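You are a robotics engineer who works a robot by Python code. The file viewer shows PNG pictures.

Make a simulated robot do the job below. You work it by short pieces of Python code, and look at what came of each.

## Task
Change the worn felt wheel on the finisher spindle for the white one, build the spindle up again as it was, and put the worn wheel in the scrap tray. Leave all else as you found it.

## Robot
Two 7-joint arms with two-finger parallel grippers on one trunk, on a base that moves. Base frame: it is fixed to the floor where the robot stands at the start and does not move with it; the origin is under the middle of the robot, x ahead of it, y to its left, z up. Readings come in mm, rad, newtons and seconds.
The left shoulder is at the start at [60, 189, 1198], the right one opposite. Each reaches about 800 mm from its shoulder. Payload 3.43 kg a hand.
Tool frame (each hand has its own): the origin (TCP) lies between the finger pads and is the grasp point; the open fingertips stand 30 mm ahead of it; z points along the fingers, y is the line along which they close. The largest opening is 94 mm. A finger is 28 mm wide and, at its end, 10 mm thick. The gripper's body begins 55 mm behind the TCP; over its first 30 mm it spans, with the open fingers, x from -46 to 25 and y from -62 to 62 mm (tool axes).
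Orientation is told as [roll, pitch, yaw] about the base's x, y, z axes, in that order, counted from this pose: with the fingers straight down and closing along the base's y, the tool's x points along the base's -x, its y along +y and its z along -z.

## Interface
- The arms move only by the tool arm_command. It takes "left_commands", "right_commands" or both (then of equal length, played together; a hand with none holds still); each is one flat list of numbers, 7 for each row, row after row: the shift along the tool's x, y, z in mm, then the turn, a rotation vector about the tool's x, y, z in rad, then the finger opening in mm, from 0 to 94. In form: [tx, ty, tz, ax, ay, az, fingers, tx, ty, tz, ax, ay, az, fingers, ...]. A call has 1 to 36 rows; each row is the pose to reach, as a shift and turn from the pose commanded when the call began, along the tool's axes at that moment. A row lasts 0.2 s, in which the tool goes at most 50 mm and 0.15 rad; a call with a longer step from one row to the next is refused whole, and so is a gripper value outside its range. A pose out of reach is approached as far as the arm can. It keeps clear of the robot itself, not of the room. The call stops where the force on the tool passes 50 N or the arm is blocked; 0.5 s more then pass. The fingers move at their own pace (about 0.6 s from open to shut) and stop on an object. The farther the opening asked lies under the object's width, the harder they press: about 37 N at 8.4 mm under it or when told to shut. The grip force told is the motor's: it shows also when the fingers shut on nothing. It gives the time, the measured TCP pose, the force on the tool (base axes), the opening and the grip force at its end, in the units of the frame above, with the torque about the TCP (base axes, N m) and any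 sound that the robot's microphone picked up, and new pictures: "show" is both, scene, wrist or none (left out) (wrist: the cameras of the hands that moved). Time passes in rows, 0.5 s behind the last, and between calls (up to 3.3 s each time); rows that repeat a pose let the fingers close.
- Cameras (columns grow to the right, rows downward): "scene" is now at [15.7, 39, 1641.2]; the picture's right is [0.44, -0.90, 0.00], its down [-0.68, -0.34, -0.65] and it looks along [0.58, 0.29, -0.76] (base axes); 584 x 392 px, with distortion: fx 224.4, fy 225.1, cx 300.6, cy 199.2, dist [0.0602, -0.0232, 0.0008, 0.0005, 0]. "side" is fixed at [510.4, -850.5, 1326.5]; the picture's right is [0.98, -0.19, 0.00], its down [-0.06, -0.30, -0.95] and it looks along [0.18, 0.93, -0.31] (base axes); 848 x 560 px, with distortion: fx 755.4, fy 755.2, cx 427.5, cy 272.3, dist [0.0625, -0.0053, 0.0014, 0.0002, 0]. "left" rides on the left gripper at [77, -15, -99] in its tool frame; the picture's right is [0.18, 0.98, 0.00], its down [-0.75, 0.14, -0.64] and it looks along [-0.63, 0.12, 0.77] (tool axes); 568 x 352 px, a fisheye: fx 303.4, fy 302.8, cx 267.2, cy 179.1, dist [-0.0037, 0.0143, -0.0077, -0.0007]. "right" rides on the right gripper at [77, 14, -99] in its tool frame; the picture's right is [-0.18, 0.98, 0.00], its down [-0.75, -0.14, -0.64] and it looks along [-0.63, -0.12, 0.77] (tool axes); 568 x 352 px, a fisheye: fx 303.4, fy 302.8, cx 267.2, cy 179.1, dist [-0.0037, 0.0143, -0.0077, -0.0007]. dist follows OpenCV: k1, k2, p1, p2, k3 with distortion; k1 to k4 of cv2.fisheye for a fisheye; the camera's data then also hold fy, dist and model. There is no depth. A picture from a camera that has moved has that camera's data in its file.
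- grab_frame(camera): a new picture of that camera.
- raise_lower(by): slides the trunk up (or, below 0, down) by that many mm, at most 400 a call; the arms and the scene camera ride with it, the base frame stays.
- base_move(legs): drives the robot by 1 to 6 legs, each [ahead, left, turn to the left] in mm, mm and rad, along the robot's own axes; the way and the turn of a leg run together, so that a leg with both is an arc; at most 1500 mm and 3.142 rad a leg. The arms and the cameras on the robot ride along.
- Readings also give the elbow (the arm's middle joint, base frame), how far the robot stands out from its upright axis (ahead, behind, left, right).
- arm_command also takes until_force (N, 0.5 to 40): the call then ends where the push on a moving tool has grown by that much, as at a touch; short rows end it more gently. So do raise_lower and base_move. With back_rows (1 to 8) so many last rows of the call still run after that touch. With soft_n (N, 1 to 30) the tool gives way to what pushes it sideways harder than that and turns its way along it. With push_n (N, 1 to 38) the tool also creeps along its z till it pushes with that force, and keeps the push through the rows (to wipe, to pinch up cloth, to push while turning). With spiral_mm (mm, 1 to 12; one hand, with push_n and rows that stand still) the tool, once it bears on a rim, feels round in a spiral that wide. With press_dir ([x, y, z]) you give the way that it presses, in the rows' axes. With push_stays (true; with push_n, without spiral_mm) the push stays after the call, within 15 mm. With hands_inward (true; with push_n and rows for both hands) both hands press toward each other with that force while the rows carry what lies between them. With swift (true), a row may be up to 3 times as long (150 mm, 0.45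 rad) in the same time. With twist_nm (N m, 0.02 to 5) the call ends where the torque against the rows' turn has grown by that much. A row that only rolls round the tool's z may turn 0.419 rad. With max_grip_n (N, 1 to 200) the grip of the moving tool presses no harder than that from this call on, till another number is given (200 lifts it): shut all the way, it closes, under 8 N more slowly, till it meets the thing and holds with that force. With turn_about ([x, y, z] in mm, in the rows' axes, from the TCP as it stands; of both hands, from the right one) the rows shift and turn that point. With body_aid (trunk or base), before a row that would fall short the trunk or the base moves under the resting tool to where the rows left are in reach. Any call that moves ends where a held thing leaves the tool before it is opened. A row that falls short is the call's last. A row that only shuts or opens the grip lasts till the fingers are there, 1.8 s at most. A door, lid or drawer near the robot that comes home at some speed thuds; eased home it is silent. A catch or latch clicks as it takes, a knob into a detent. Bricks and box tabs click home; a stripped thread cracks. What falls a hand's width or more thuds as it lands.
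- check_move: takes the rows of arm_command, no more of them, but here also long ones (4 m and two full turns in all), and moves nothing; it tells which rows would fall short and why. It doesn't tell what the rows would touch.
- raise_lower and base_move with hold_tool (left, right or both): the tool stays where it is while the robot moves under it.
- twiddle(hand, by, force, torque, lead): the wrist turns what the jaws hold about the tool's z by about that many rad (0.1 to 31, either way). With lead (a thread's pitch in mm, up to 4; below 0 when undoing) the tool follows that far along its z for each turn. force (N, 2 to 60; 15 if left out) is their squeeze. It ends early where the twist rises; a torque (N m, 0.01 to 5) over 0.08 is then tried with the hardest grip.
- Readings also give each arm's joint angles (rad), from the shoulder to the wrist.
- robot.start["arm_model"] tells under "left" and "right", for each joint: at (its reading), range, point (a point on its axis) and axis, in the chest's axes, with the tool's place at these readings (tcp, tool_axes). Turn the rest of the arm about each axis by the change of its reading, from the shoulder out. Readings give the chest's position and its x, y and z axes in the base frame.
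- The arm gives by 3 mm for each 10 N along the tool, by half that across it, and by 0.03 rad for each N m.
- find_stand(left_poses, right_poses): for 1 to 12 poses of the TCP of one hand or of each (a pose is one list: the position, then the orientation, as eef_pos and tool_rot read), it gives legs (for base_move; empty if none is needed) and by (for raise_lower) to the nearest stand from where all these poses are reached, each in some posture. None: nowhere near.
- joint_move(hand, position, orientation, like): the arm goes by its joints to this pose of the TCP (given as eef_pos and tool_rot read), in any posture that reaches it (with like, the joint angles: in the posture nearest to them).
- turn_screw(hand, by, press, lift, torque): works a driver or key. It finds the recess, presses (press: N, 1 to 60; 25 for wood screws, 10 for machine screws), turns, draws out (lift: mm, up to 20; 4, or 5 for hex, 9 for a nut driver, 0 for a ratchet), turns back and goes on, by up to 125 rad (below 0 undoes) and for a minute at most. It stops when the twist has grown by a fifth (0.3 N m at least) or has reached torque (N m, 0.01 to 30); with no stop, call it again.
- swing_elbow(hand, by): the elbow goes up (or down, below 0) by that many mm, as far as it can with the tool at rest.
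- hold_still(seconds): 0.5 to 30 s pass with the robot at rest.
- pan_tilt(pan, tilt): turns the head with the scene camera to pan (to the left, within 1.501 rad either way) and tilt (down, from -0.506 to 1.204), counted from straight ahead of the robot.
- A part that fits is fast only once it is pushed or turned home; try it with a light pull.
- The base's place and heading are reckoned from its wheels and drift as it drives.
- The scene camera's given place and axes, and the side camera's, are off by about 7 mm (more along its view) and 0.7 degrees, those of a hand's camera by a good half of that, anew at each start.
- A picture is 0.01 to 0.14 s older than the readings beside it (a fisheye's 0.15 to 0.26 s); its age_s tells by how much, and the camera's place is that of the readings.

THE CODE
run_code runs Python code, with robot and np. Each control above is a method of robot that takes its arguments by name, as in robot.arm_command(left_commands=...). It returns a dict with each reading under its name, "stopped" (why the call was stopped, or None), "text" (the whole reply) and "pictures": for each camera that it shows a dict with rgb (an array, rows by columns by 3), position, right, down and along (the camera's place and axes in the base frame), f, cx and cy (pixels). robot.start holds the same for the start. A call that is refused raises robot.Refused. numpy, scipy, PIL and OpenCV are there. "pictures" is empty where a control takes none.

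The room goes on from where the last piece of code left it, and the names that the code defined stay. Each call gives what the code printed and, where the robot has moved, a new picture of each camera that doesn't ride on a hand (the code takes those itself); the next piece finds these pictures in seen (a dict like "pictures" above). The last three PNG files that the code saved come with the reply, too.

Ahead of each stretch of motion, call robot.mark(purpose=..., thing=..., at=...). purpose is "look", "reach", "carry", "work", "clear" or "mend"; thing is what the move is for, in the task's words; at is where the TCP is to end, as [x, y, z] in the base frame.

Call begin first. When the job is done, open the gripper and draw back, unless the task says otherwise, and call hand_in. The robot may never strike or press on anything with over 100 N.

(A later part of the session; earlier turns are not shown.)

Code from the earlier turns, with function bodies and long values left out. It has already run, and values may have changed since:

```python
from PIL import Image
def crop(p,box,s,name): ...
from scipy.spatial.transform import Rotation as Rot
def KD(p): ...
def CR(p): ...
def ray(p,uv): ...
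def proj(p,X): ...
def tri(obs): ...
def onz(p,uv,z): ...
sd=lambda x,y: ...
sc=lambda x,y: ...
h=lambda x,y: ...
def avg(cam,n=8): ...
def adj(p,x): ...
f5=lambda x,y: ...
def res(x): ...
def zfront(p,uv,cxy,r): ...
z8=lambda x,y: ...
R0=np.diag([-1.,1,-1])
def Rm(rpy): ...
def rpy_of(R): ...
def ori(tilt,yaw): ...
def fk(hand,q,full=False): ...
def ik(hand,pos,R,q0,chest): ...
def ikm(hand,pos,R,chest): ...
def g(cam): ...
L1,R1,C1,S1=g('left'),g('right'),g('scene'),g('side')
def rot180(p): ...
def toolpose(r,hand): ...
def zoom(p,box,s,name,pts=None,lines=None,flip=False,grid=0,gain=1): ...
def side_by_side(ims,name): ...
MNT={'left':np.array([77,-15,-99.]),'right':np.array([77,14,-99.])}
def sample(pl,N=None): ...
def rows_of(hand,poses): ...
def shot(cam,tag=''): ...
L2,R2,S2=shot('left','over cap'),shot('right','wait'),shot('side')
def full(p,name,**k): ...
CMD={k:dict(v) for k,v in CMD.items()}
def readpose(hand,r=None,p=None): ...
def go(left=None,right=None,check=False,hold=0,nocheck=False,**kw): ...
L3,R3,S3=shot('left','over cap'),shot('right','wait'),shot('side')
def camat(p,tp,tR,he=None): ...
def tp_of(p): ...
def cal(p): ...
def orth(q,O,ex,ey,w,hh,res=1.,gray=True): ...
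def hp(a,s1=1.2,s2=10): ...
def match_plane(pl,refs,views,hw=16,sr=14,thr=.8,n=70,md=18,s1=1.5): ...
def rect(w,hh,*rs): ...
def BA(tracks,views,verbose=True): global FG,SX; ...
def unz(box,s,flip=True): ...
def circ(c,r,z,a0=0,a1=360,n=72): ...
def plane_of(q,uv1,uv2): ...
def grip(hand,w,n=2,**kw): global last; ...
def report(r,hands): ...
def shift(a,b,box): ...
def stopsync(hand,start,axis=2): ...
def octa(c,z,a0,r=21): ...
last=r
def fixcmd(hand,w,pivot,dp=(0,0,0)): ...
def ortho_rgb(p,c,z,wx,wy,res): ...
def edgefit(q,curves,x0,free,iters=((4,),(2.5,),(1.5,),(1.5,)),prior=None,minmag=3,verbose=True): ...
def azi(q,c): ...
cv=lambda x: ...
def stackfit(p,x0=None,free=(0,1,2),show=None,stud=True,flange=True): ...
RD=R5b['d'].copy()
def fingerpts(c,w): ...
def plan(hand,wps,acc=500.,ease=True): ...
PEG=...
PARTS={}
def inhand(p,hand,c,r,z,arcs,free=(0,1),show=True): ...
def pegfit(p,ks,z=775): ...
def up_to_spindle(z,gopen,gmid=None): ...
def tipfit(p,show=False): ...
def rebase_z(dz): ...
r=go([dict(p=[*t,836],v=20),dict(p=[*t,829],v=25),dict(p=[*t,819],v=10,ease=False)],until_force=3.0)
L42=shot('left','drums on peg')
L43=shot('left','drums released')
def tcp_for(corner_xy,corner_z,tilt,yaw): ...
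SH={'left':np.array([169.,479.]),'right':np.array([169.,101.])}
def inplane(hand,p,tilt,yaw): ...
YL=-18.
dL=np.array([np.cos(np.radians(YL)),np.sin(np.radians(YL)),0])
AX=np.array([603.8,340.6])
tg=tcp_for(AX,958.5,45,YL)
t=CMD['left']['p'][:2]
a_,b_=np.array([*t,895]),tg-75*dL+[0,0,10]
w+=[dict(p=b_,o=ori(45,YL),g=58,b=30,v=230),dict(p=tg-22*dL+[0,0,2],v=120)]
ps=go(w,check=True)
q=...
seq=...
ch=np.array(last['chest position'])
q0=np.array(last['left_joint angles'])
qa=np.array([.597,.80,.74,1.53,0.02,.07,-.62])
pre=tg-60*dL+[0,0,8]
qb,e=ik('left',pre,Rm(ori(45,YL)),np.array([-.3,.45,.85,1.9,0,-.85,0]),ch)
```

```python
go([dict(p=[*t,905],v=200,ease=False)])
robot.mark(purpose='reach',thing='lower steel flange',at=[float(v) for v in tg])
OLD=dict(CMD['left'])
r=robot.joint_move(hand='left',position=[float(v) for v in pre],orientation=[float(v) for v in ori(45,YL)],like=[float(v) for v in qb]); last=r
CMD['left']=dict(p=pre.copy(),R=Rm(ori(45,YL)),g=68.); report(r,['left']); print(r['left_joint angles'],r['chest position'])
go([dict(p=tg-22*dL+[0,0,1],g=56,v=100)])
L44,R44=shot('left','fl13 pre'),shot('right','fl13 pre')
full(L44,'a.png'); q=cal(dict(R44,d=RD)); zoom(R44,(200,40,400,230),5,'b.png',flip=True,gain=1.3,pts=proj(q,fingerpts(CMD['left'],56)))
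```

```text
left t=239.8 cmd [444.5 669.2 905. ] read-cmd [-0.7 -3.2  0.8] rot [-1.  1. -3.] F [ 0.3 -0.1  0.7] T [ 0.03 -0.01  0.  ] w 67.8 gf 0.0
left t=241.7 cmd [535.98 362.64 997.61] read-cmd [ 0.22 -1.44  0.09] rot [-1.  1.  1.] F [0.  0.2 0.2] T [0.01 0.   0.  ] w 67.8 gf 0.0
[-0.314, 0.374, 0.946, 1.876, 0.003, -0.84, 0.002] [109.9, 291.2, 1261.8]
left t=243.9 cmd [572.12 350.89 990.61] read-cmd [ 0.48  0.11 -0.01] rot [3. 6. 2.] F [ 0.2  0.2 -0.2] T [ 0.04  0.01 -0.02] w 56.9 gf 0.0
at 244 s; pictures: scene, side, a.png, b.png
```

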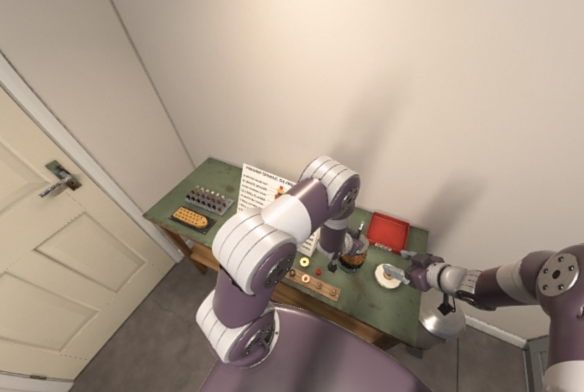

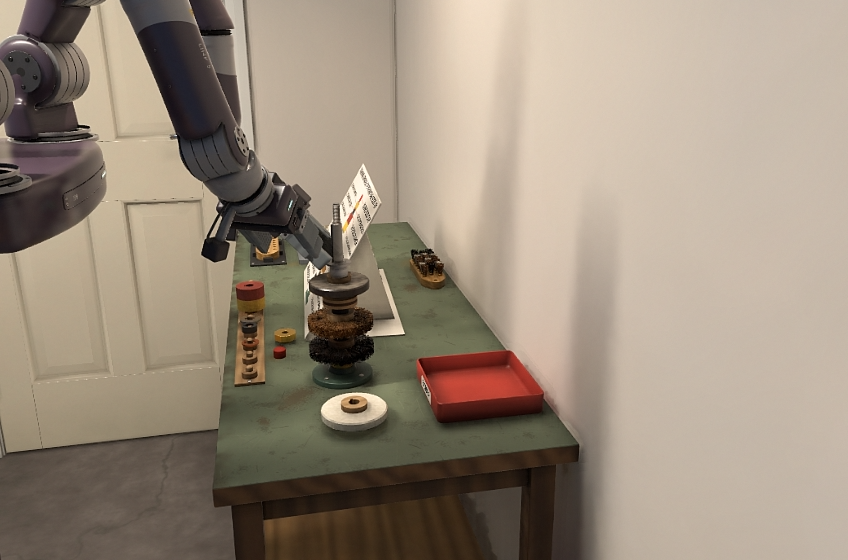

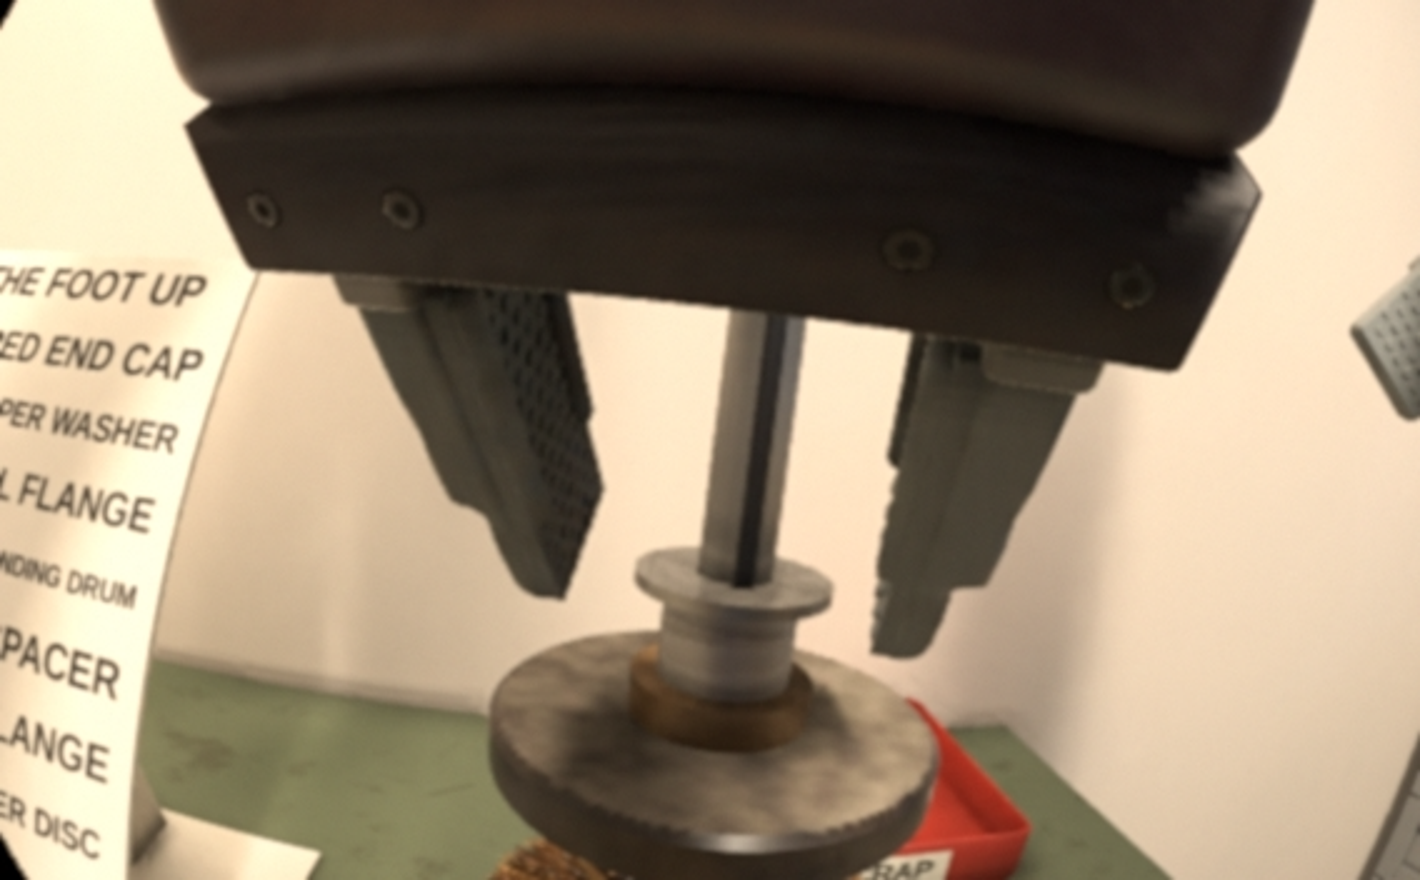

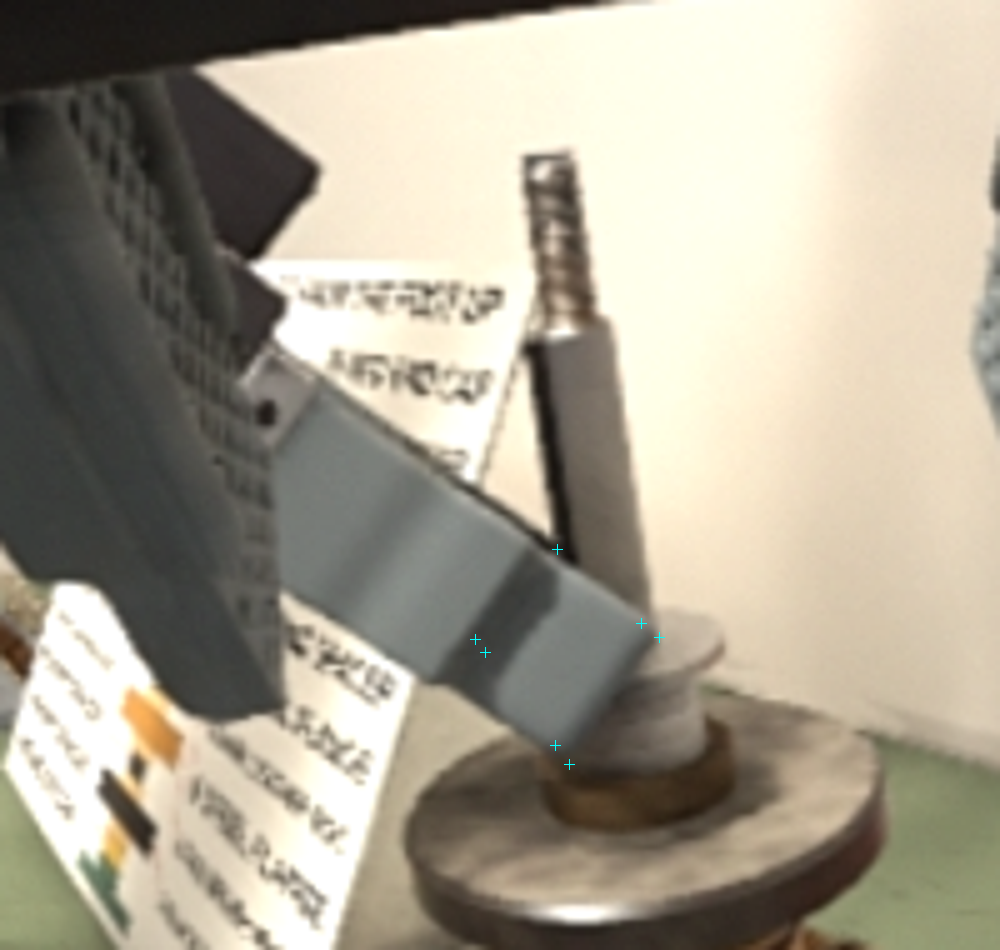

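```python
def sil(q,c,r,z0,z1,n=14):
    v=np.array(c)-q['position'][:2]; D=np.linalg.norm(v); a=np.arctan2(-v[1],-v[0]); b=np.arccos(r/D)
    return [np.linspace([c[0]+r*np.cos(a+s*b),c[1]+r*np.sin(a+s*b),z0],[c[0]+r*np.cos(a+s*b),c[1]+r*np.sin(a+s*b),z1],n) for s in(1,-1)]
def keyed(c,az,r,w,z0,z1,n=14):
    u=np.array([np.cos(np.radians(az)),np.sin(np.radians(az))]); v=np.array([-u[1],u[0]])
    return [np.linspace([*(c+r*u+s*w/2*v),z0],[*(c+r*u+s*w/2*v),z1],n) for s in(1,-1)]
q=cal(L44); a=azi(q,AX)
def cv(x): return sil(q,x[:2],x[3],975,1010)+[circ(x[:2],20.2,x[2],a+100,a+150,12),circ(x[:2],20.2,x[2],a-150,a-100,12),circ(x[:2],20.2,x[2]-2.5,a+50,a+85,10),circ(x[:2],20.2,x[2]-2.5,a-85,a-50,10),circ(x[:2],x[4],x[5],a-70,a+70,24),circ(x[:2],x[6],x[7],a-70,a+70,24)]+sil(q,x[:2],x[4],948,956,6)
x44,ln=edgefit(q,cv,[*AX,966.5,7.8,13.8,944,19.5,936],range(8),iters=((5,),(3,),(2,),(1.5,)))
xk,lk=edgefit(q,lambda x:keyed(x44[:2],x[0],9.5,x[1],972,1012),[171,4],(0,1),iters=((3,),(2,),(1.5,)))
zoom(L44,(185,0,385,235),4.5,'a.png',flip=True,lines=ln+lk)
print('lateral',(x44[:2]-AX)@np.array([-dL[1],dL[0]]),'fwd',(x44[:2]-AX)@dL[:2])
```

```text
fit [599.58 341.26 966.04   7.51  13.97 944.08  19.49 935.44] n 126 / 132 mad 0.14
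  fit [179.27   3.84] n 28 / 28 mad 0.12
lateral -0.677155316159688 fwd -4.215990451233531
at 244 s; pictures: a.png
```

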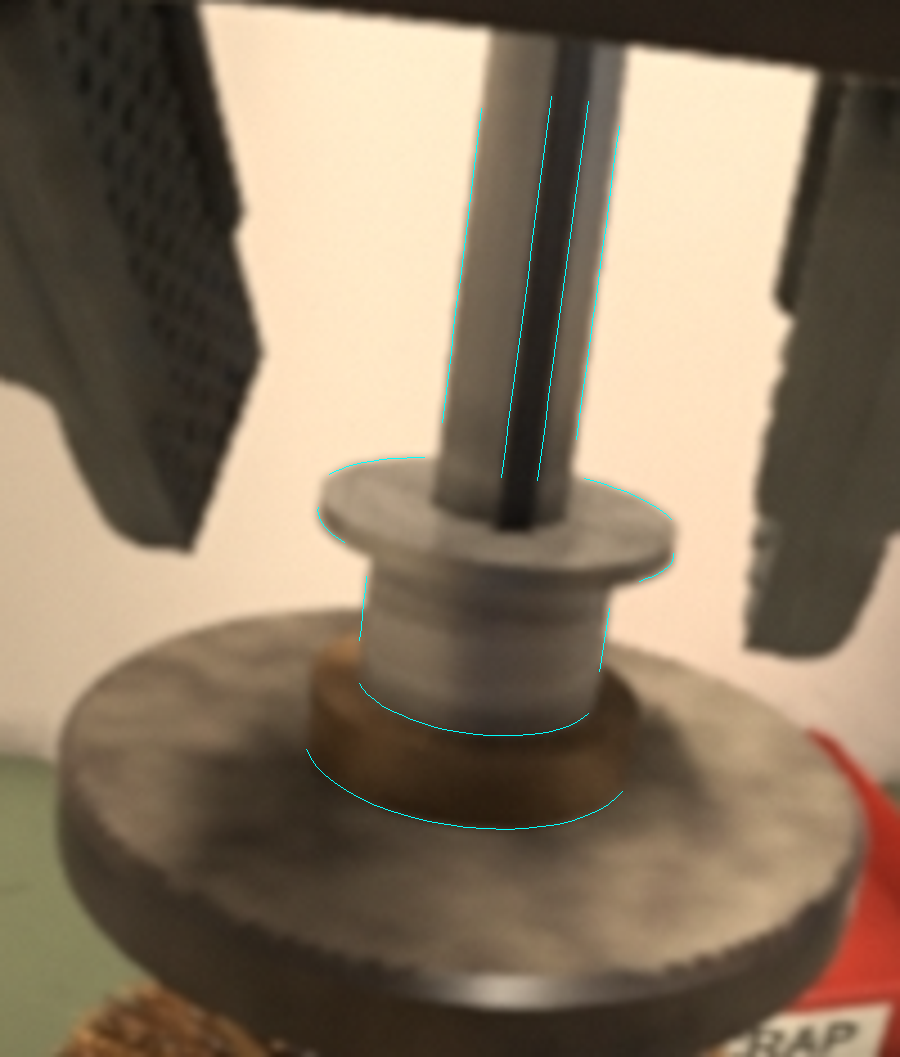

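```python
nL=np.array([-dL[1],dL[0],0]); AXL=AX-.7*nL[:2]-.5*dL[:2]
tg=tcp_for(AXL,958.2,45,YL)
go([dict(p=tg,g=52,v=60)])
grip('left',30)
L45,R45=shot('left','fl13 grip'),shot('right','fl13 grip')
q=cal(dict(R45,d=RD))
side_by_side([zoom(L45,(190,40,360,230),4.5,None,flip=True,gain=1.1),zoom(R45,(225,50,365,230),5,None,flip=True,gain=1.3,pts=proj(q,fingerpts(CMD['left'],40)))],'a.png')
```

```text
left t=245.0 cmd [592.35 343.58 989.31] read-cmd [-0.35  0.92  0.19] rot [2. 8. 1.] F [ 0.1  0.3 -0.2] T [0.   0.01 0.01] w 52.6 gf 0.1
left t=245.8 cmd [592.35 343.58 989.31] read-cmd [0.05 0.52 0.29] rot [-3. -2.  0.] F [ 1.7 -2.   2.2] T [-0.07 -0.02 -0.04] w 40.1 gf 36.8
at 246 s; pictures: scene, side, a.png
```

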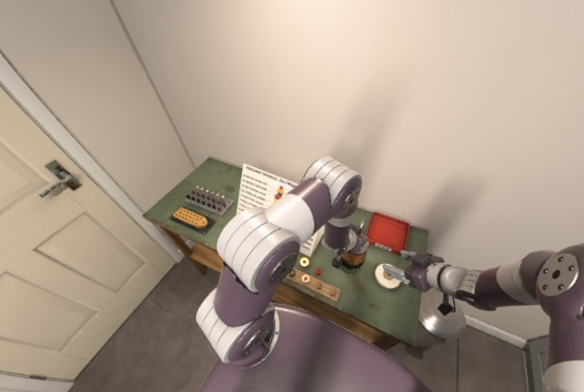

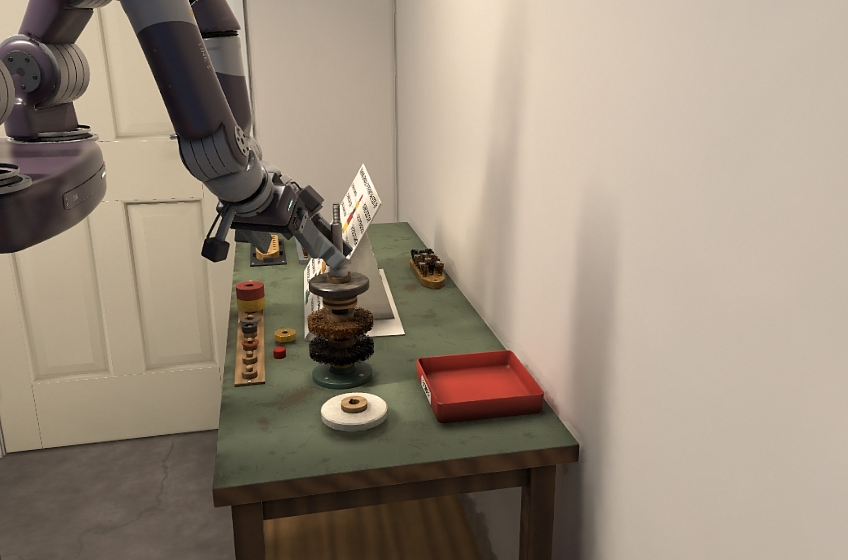

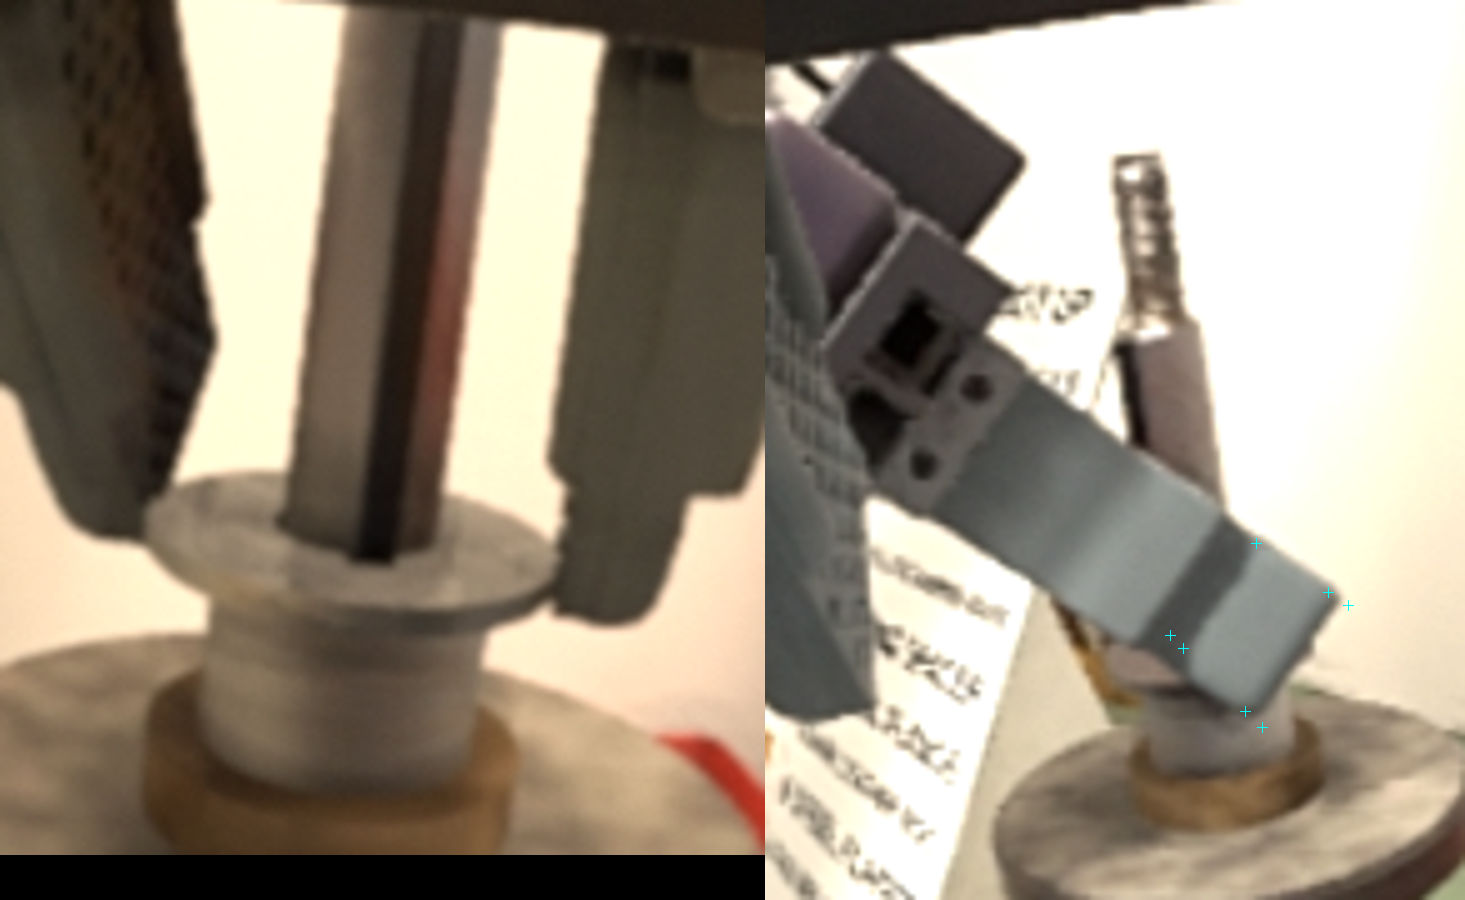

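```python
tg=tg+[.25,-.3,0]; AXL=AXL+[.25,-.3]
PARTS['fl13']=dict(pick=dict(CMD['left'],p=tg.copy()),img=L45)
pg=tcp_for(PEG[2]+[.5,-.8],769.3,45,YL)
robot.mark(purpose='carry',thing='lower steel flange',at=[float(v) for v in pg])
r=go([dict(p=tg+[0,0,4],v=15),dict(p=tg+[0,0,107],v=25,ease=False)],until_force=7)
assert not r['stopped']
L46,R46=shot('left','fl13 up'),shot('right','fl13 up'); PARTS['fl13']['up']=(L46,R46)
go([dict(p=tg+[0,0,114],b=6,v=80),dict(p=tg-60*dL+[0,0,110],b=35,v=200),dict(p=pg+[0,0,75],b=40,v=220),dict(p=pg+[0,0,20],v=100)])
L47=shot('left','fl13 over peg'); S47=shot('side')
side_by_side([zoom(L46,(190,20,360,210),4.2,None,flip=True,gain=1.1),zoom(R46,(235,90,345,230),5.5,None,flip=True,gain=1.3)],'a.png'); full(L47,'b.png'); zoom(S47,(205,300,295,395),10,'c.png',gain=1.3)
```

```text
left t=250.8 cmd [ 592.6   343.28 1096.31] read-cmd [-1.3   0.52  0.99] rot [0. 0. 1.] F [ 0.6  0.4 -0.2] T [-0.01  0.01  0.04] w 40.1 gf 36.9
left t=253.8 cmd [437.14 419.9  820.41] read-cmd [-0.94 -0.1   1.29] rot [0. 0. 1.] F [-0.2 -0.8 -0.2] T [ 0.03  0.   -0.03] w 40.1 gf 36.4
at 254 s; pictures: scene, side, a.png, b.png, c.png
```

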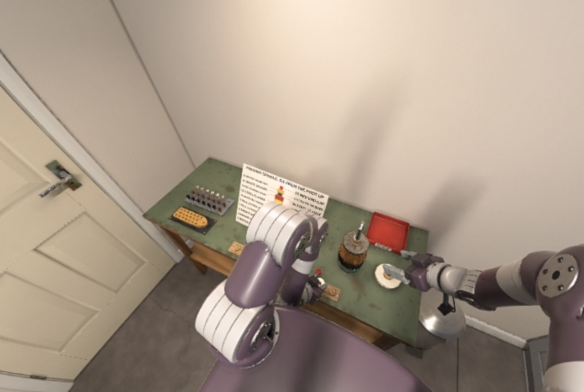

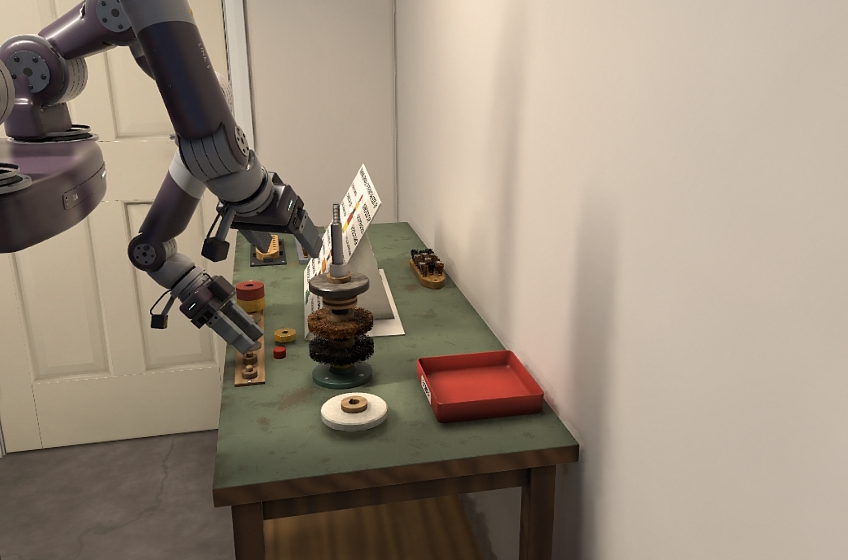

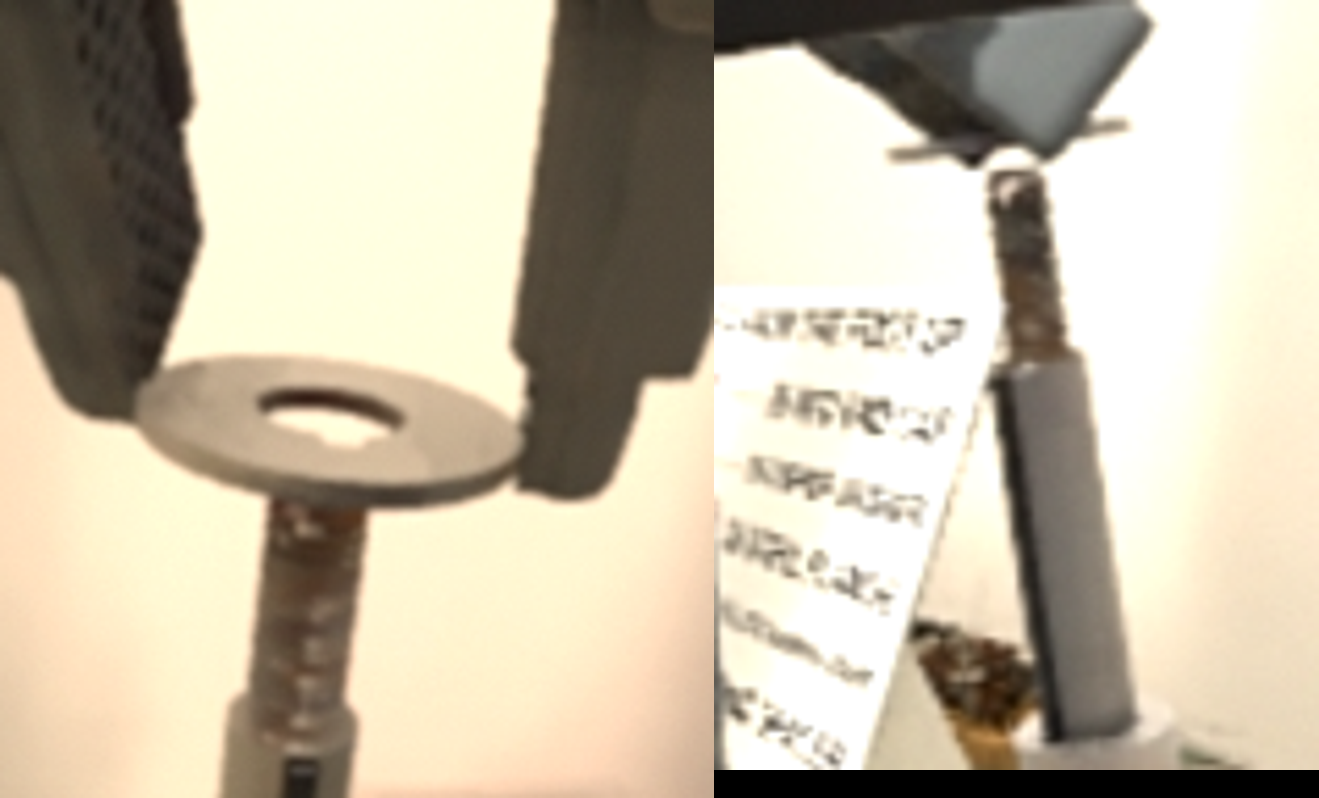

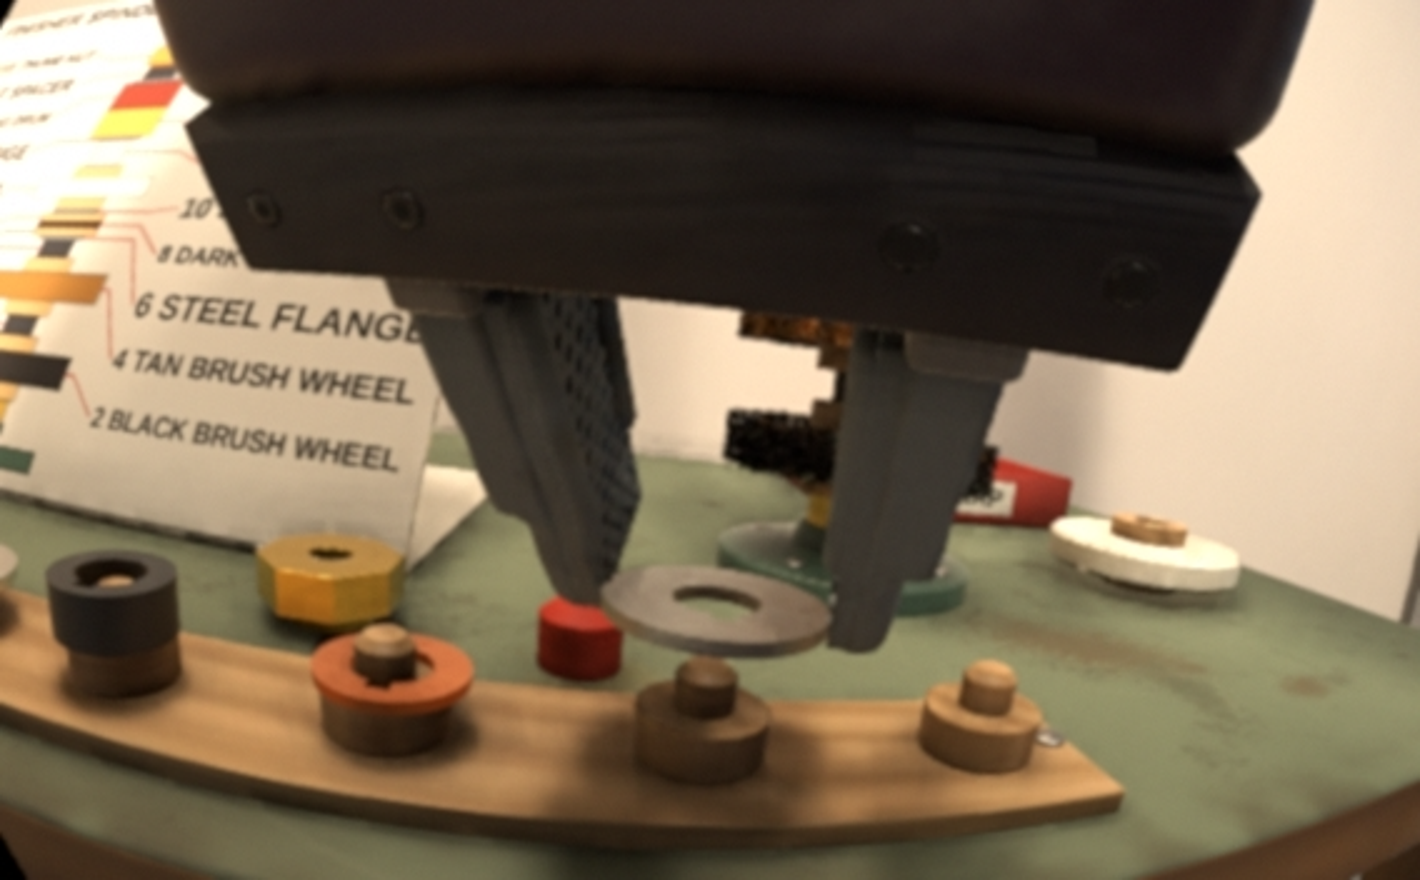

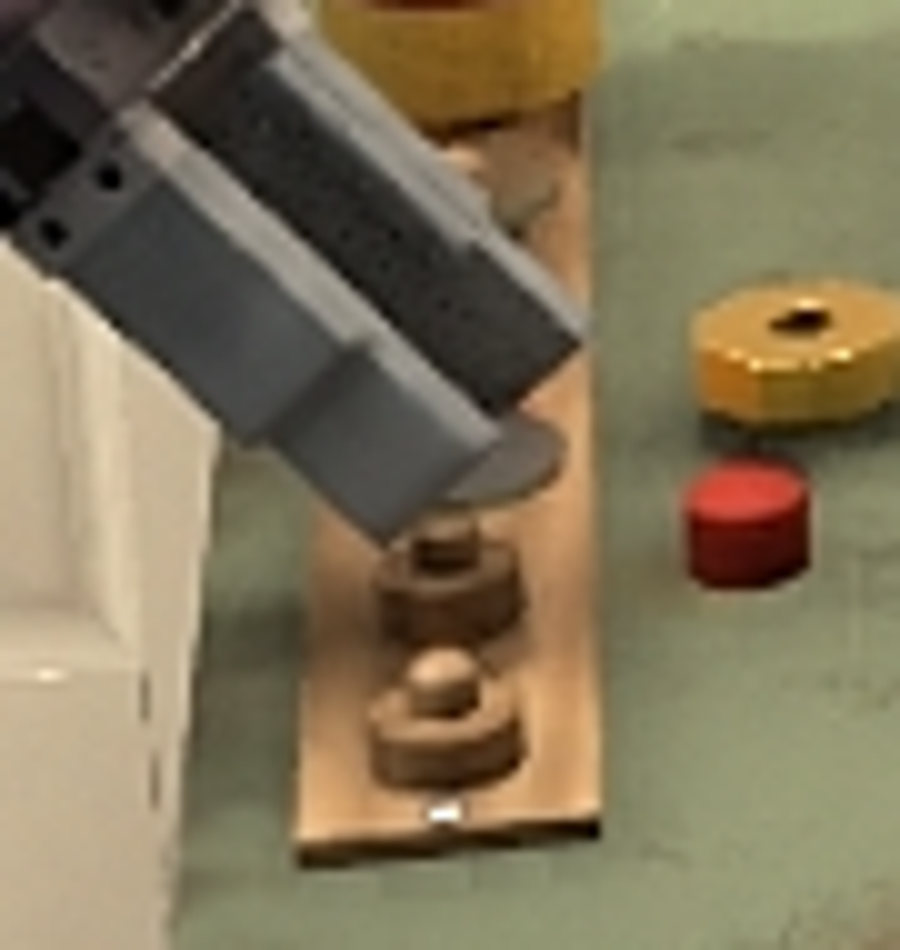

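```python
pg=pg-1.2*dL
r=go([dict(p=pg+[0,0,15],v=20),dict(p=pg+[0,0,5],v=25),dict(p=pg+[0,0,-4],v=10,ease=False)],until_force=2.0)
if r['stopped']: stopsync('left',None)
L48=shot('left','fl13 on peg'); print(pg)
zoom(L48,(130,20,420,190),4.5,'a.png',flip=True,gain=1.3)
```

```text
left t=255.6 cmd [436.   420.27 796.41] read-cmd [ 0.2  -0.07  6.89] rot [0. 0. 1.] F [0.  0.7 0. ] T [-0.01 -0.06  0.03] w 40.1 gf 37.2
  STOP: stopped in row 6 (left hand): the force on the tool changed by as much as was asked; the commanded pose now lies on the row's line, as far along as the tool got | stopped in row 6 (left hand): the force on the tool changed by as much as was asked; the commanded pose now lies on the row's line, as far along as the tool got
  synced [436.   420.27 803.71] [436.2 420.2 803.3] [435.24 422.17 804.13]
[436.   420.27 800.41]
at 256 s; pictures: scene, side, a.png
```

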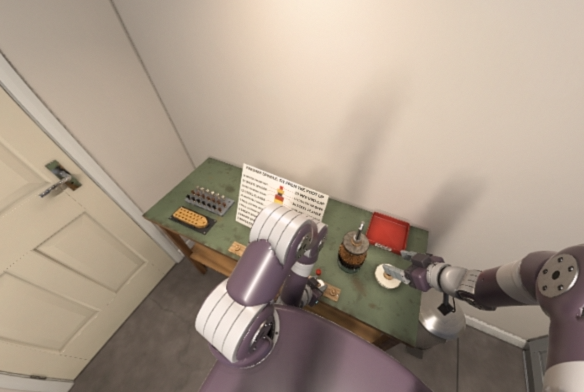

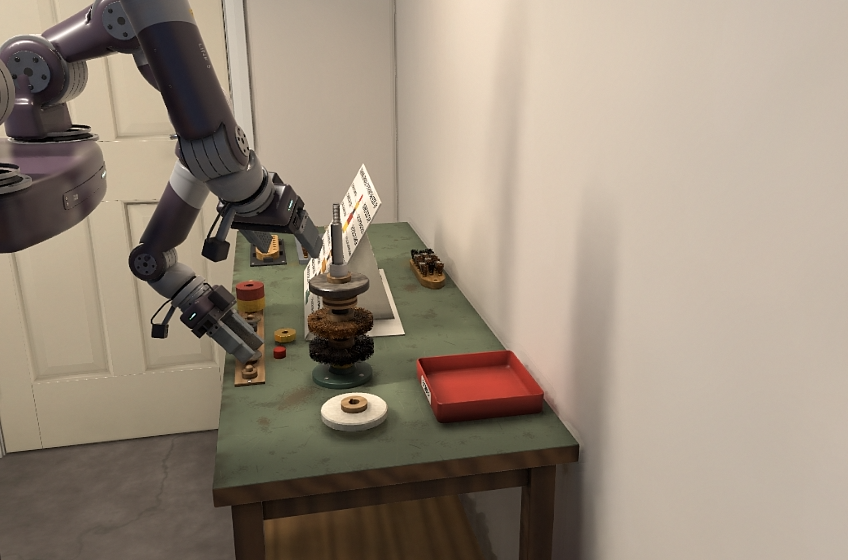

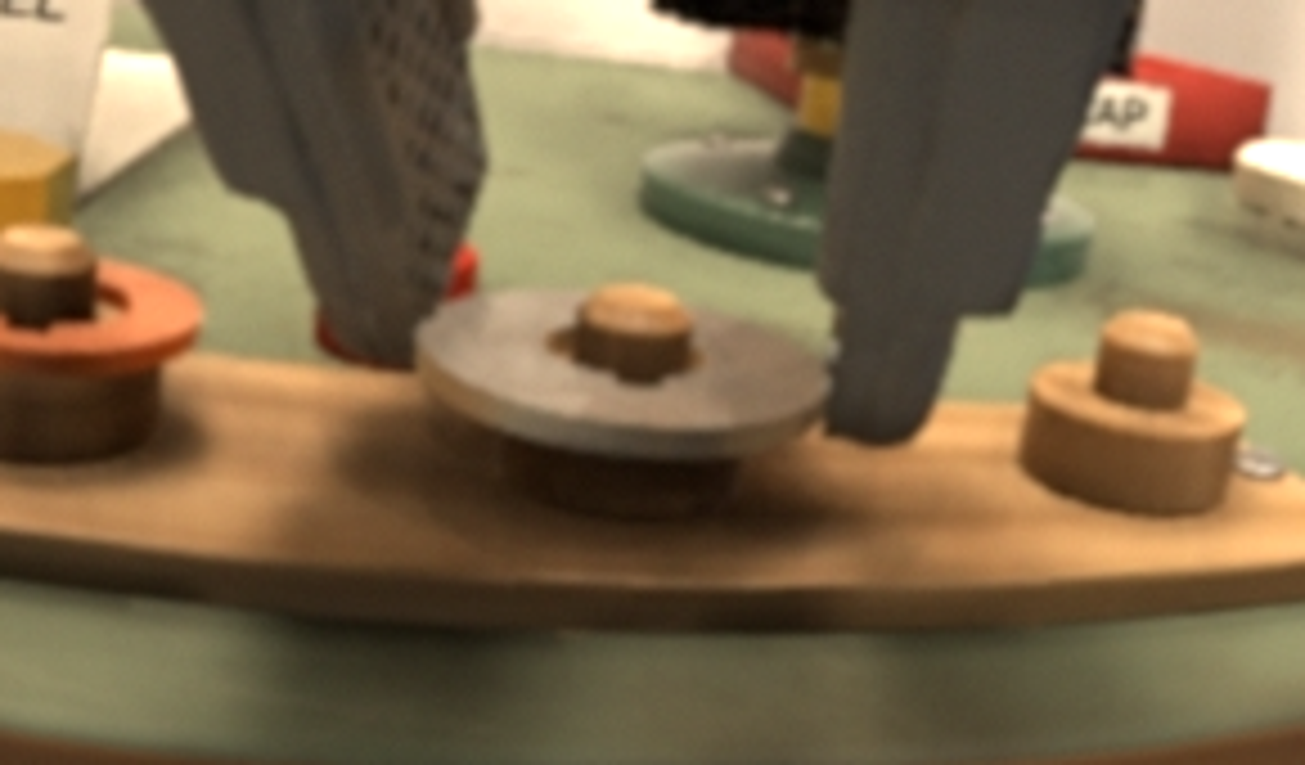

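```python
CMD['left']['p'][2]=802.8
PARTS['fl13'].update(put=dict(CMD['left']),putimg=L48)
robot.mark(purpose='clear',thing='lower steel flange',at=[float(v) for v in CMD['left']['p']+[0,0,40]])
grip('left',52,n=1)
L49=shot('left','fl13 released')
ts=tcp_for(AXL,947.5,45,YL); p0=CMD['left']['p']
robot.mark(purpose='reach',thing='long spacer',at=[float(v) for v in ts])
go([dict(p=p0+[0,0,25],v=120,b=10),dict(p=ts-95*dL+[0,0,12],b=50,v=230,g=44),dict(p=ts-25*dL+[0,0,6],v=150,b=10),dict(p=ts+[0,0,2],v=70)])
L50,R50=shot('left','long open'),shot('right','long open')
q=cal(L50); a=azi(q,AX)
def cv(x): return sil(q,x[:2],7.6,975,1000)+sil(q,x[:2],14.1,952,961,8)+[circ(x[:2],14.1,x[2],a-70,a+70,24),circ(x[:2],19.7,x[3],a-70,a+70,24)]
x50,ln=edgefit(q,cv,[*AXL,944,935.5],range(4),prior=[2,2,9,9],iters=((5,),(3,),(2,),(1.5,)))
print('lateral',(x50[:2]-AXL)@nL[:2],'fwd',(x50[:2]-AXL)@dL[:2])
side_by_side([zoom(L50,(190,40,360,230),4.5,None,flip=True,gain=1.1,lines=ln),zoom(R50,(225,50,365,230),5,None,flip=True,gain=1.3,pts=proj(cal(dict(R50,d=RD)),fingerpts(CMD['left'],44)))],'a.png')
```

```text
left t=256.2 cmd [436.   420.27 802.8 ] read-cmd [0.3  0.13 0.8 ] rot [0. 0. 1.] F [-0.4 -0.3  0.7] T [ 0.03 -0.02  0.02] w 52.1 gf 0.1
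left t=258.9 cmd [592.6  343.28 980.61] read-cmd [-2.1   0.52  0.69] rot [ 4. -2.  4.] F [ 1.2 -0.5  0.4] T [0.01 0.   0.  ] w 45.0 gf 0.1
  fit [604.62 339.   941.95 933.3 ] n 84 / 92 mad 0.14
lateral -0.35998191984502675 fwd 1.443763777031646
at 259 s; pictures: scene, side, a.png
```

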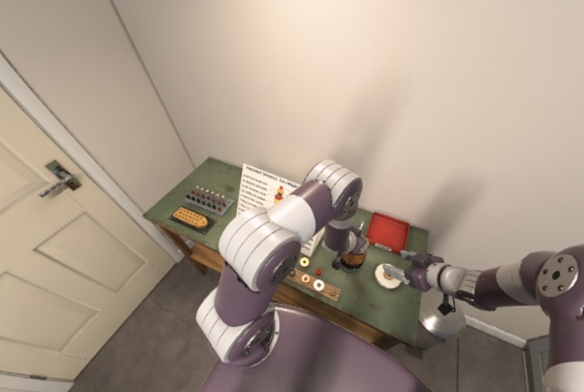

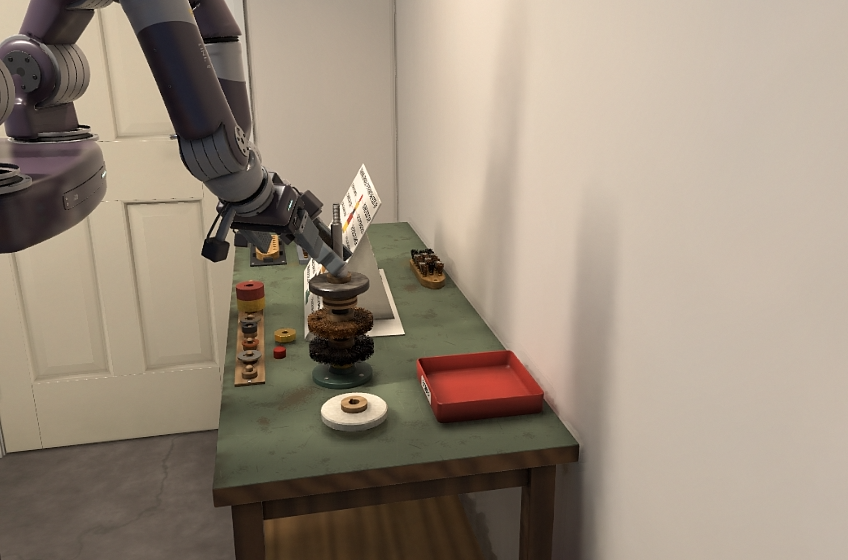

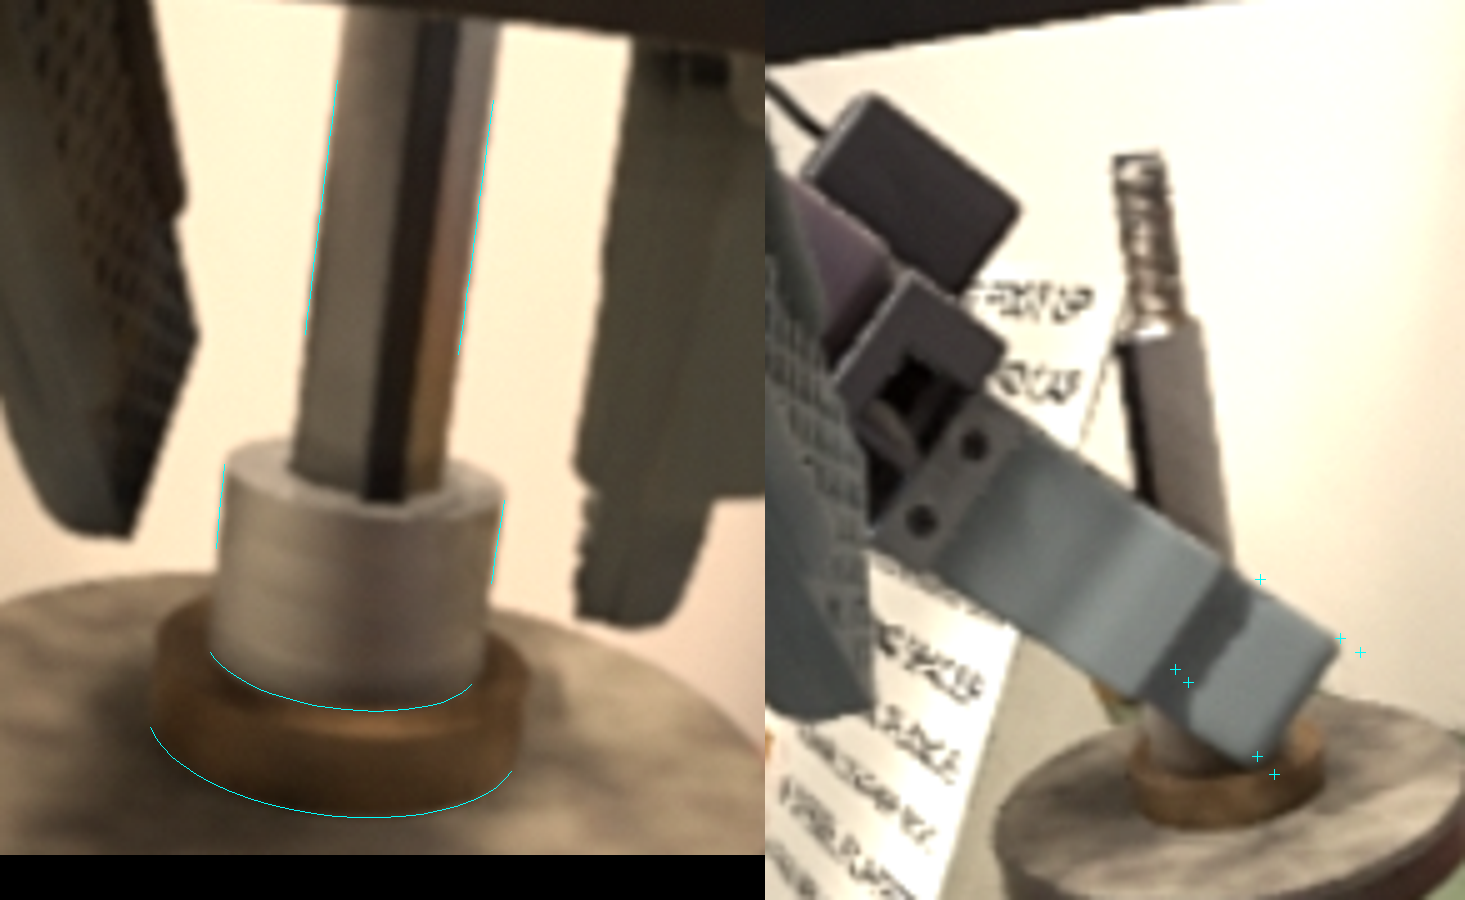

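```python
ts=CMD['left']['p']+[0,0,-3]-.36*nL+.5*dL
go([dict(p=ts,g=36,v=20,ease=False)])
grip('left',17)
L51,R51=shot('left','long grip'),shot('right','long grip')
F=np.array(last['left_contact_force']); ts=ts+np.r_[np.clip(.15*F[:2],-.5,.5),0]*(np.linalg.norm(F[:2])>1.5)
PARTS['long']=dict(pick=dict(CMD['left'],p=ts.copy()),img=L51)
WAIT=np.array([530,480,1100.])
robot.mark(purpose='carry',thing='long spacer',at=[float(v) for v in WAIT])
r=go([dict(p=ts+[0,0,4],v=15),dict(p=ts+[0,0,128],v=25,ease=False)],until_force=7)
assert not r['stopped']
L52,R52=shot('left','long up'),shot('right','long up'); PARTS['long']['up']=(L52,R52)
side_by_side([zoom(L51,(190,40,360,230),3.5,None,flip=True,gain=1.1),zoom(L52,(190,20,360,210),3.5,None,flip=True,gain=1.1),zoom(R52,(255,110,335,230),5,None,flip=True,gain=1.3)],'a.png')
# keyway of the white wheel from the pictures so far
o=Image.new('RGB',(1500,600))
for i,p in enumerate([L3,R1,R2,L2,S3]):
    im=ortho_rgb(p,(607,177),789,60,50,.1667); o.paste(Image.fromarray(im),(300*i,0))
o.crop((0,0,1500,360)).save('b.png')
```

```text
left t=259.7 cmd [592.96 342.79 977.61] read-cmd [-2.06 -0.59  1.29] rot [ 4. -2.  4.] F [0.  0.5 0.4] T [-0.01 -0.01 -0.04] w 35.9 gf 0.0
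left t=260.5 cmd [592.96 342.79 977.61] read-cmd [-2.36 -0.59  1.29] rot [2. 1. 3.] F [ 0.6  0.4 -0.2] T [ 0.   -0.04  0.03] w 27.3 gf 36.8
left t=266.3 cmd [ 592.96  342.79 1105.61] read-cmd [ 0.54 -0.79  1.39] rot [2. 1. 3.] F [-0.2  0.2 -0.5] T [ 0.01 -0.03  0.  ] w 27.3 gf 37.0
at 266 s; pictures: scene, side, a.png, b.png
```

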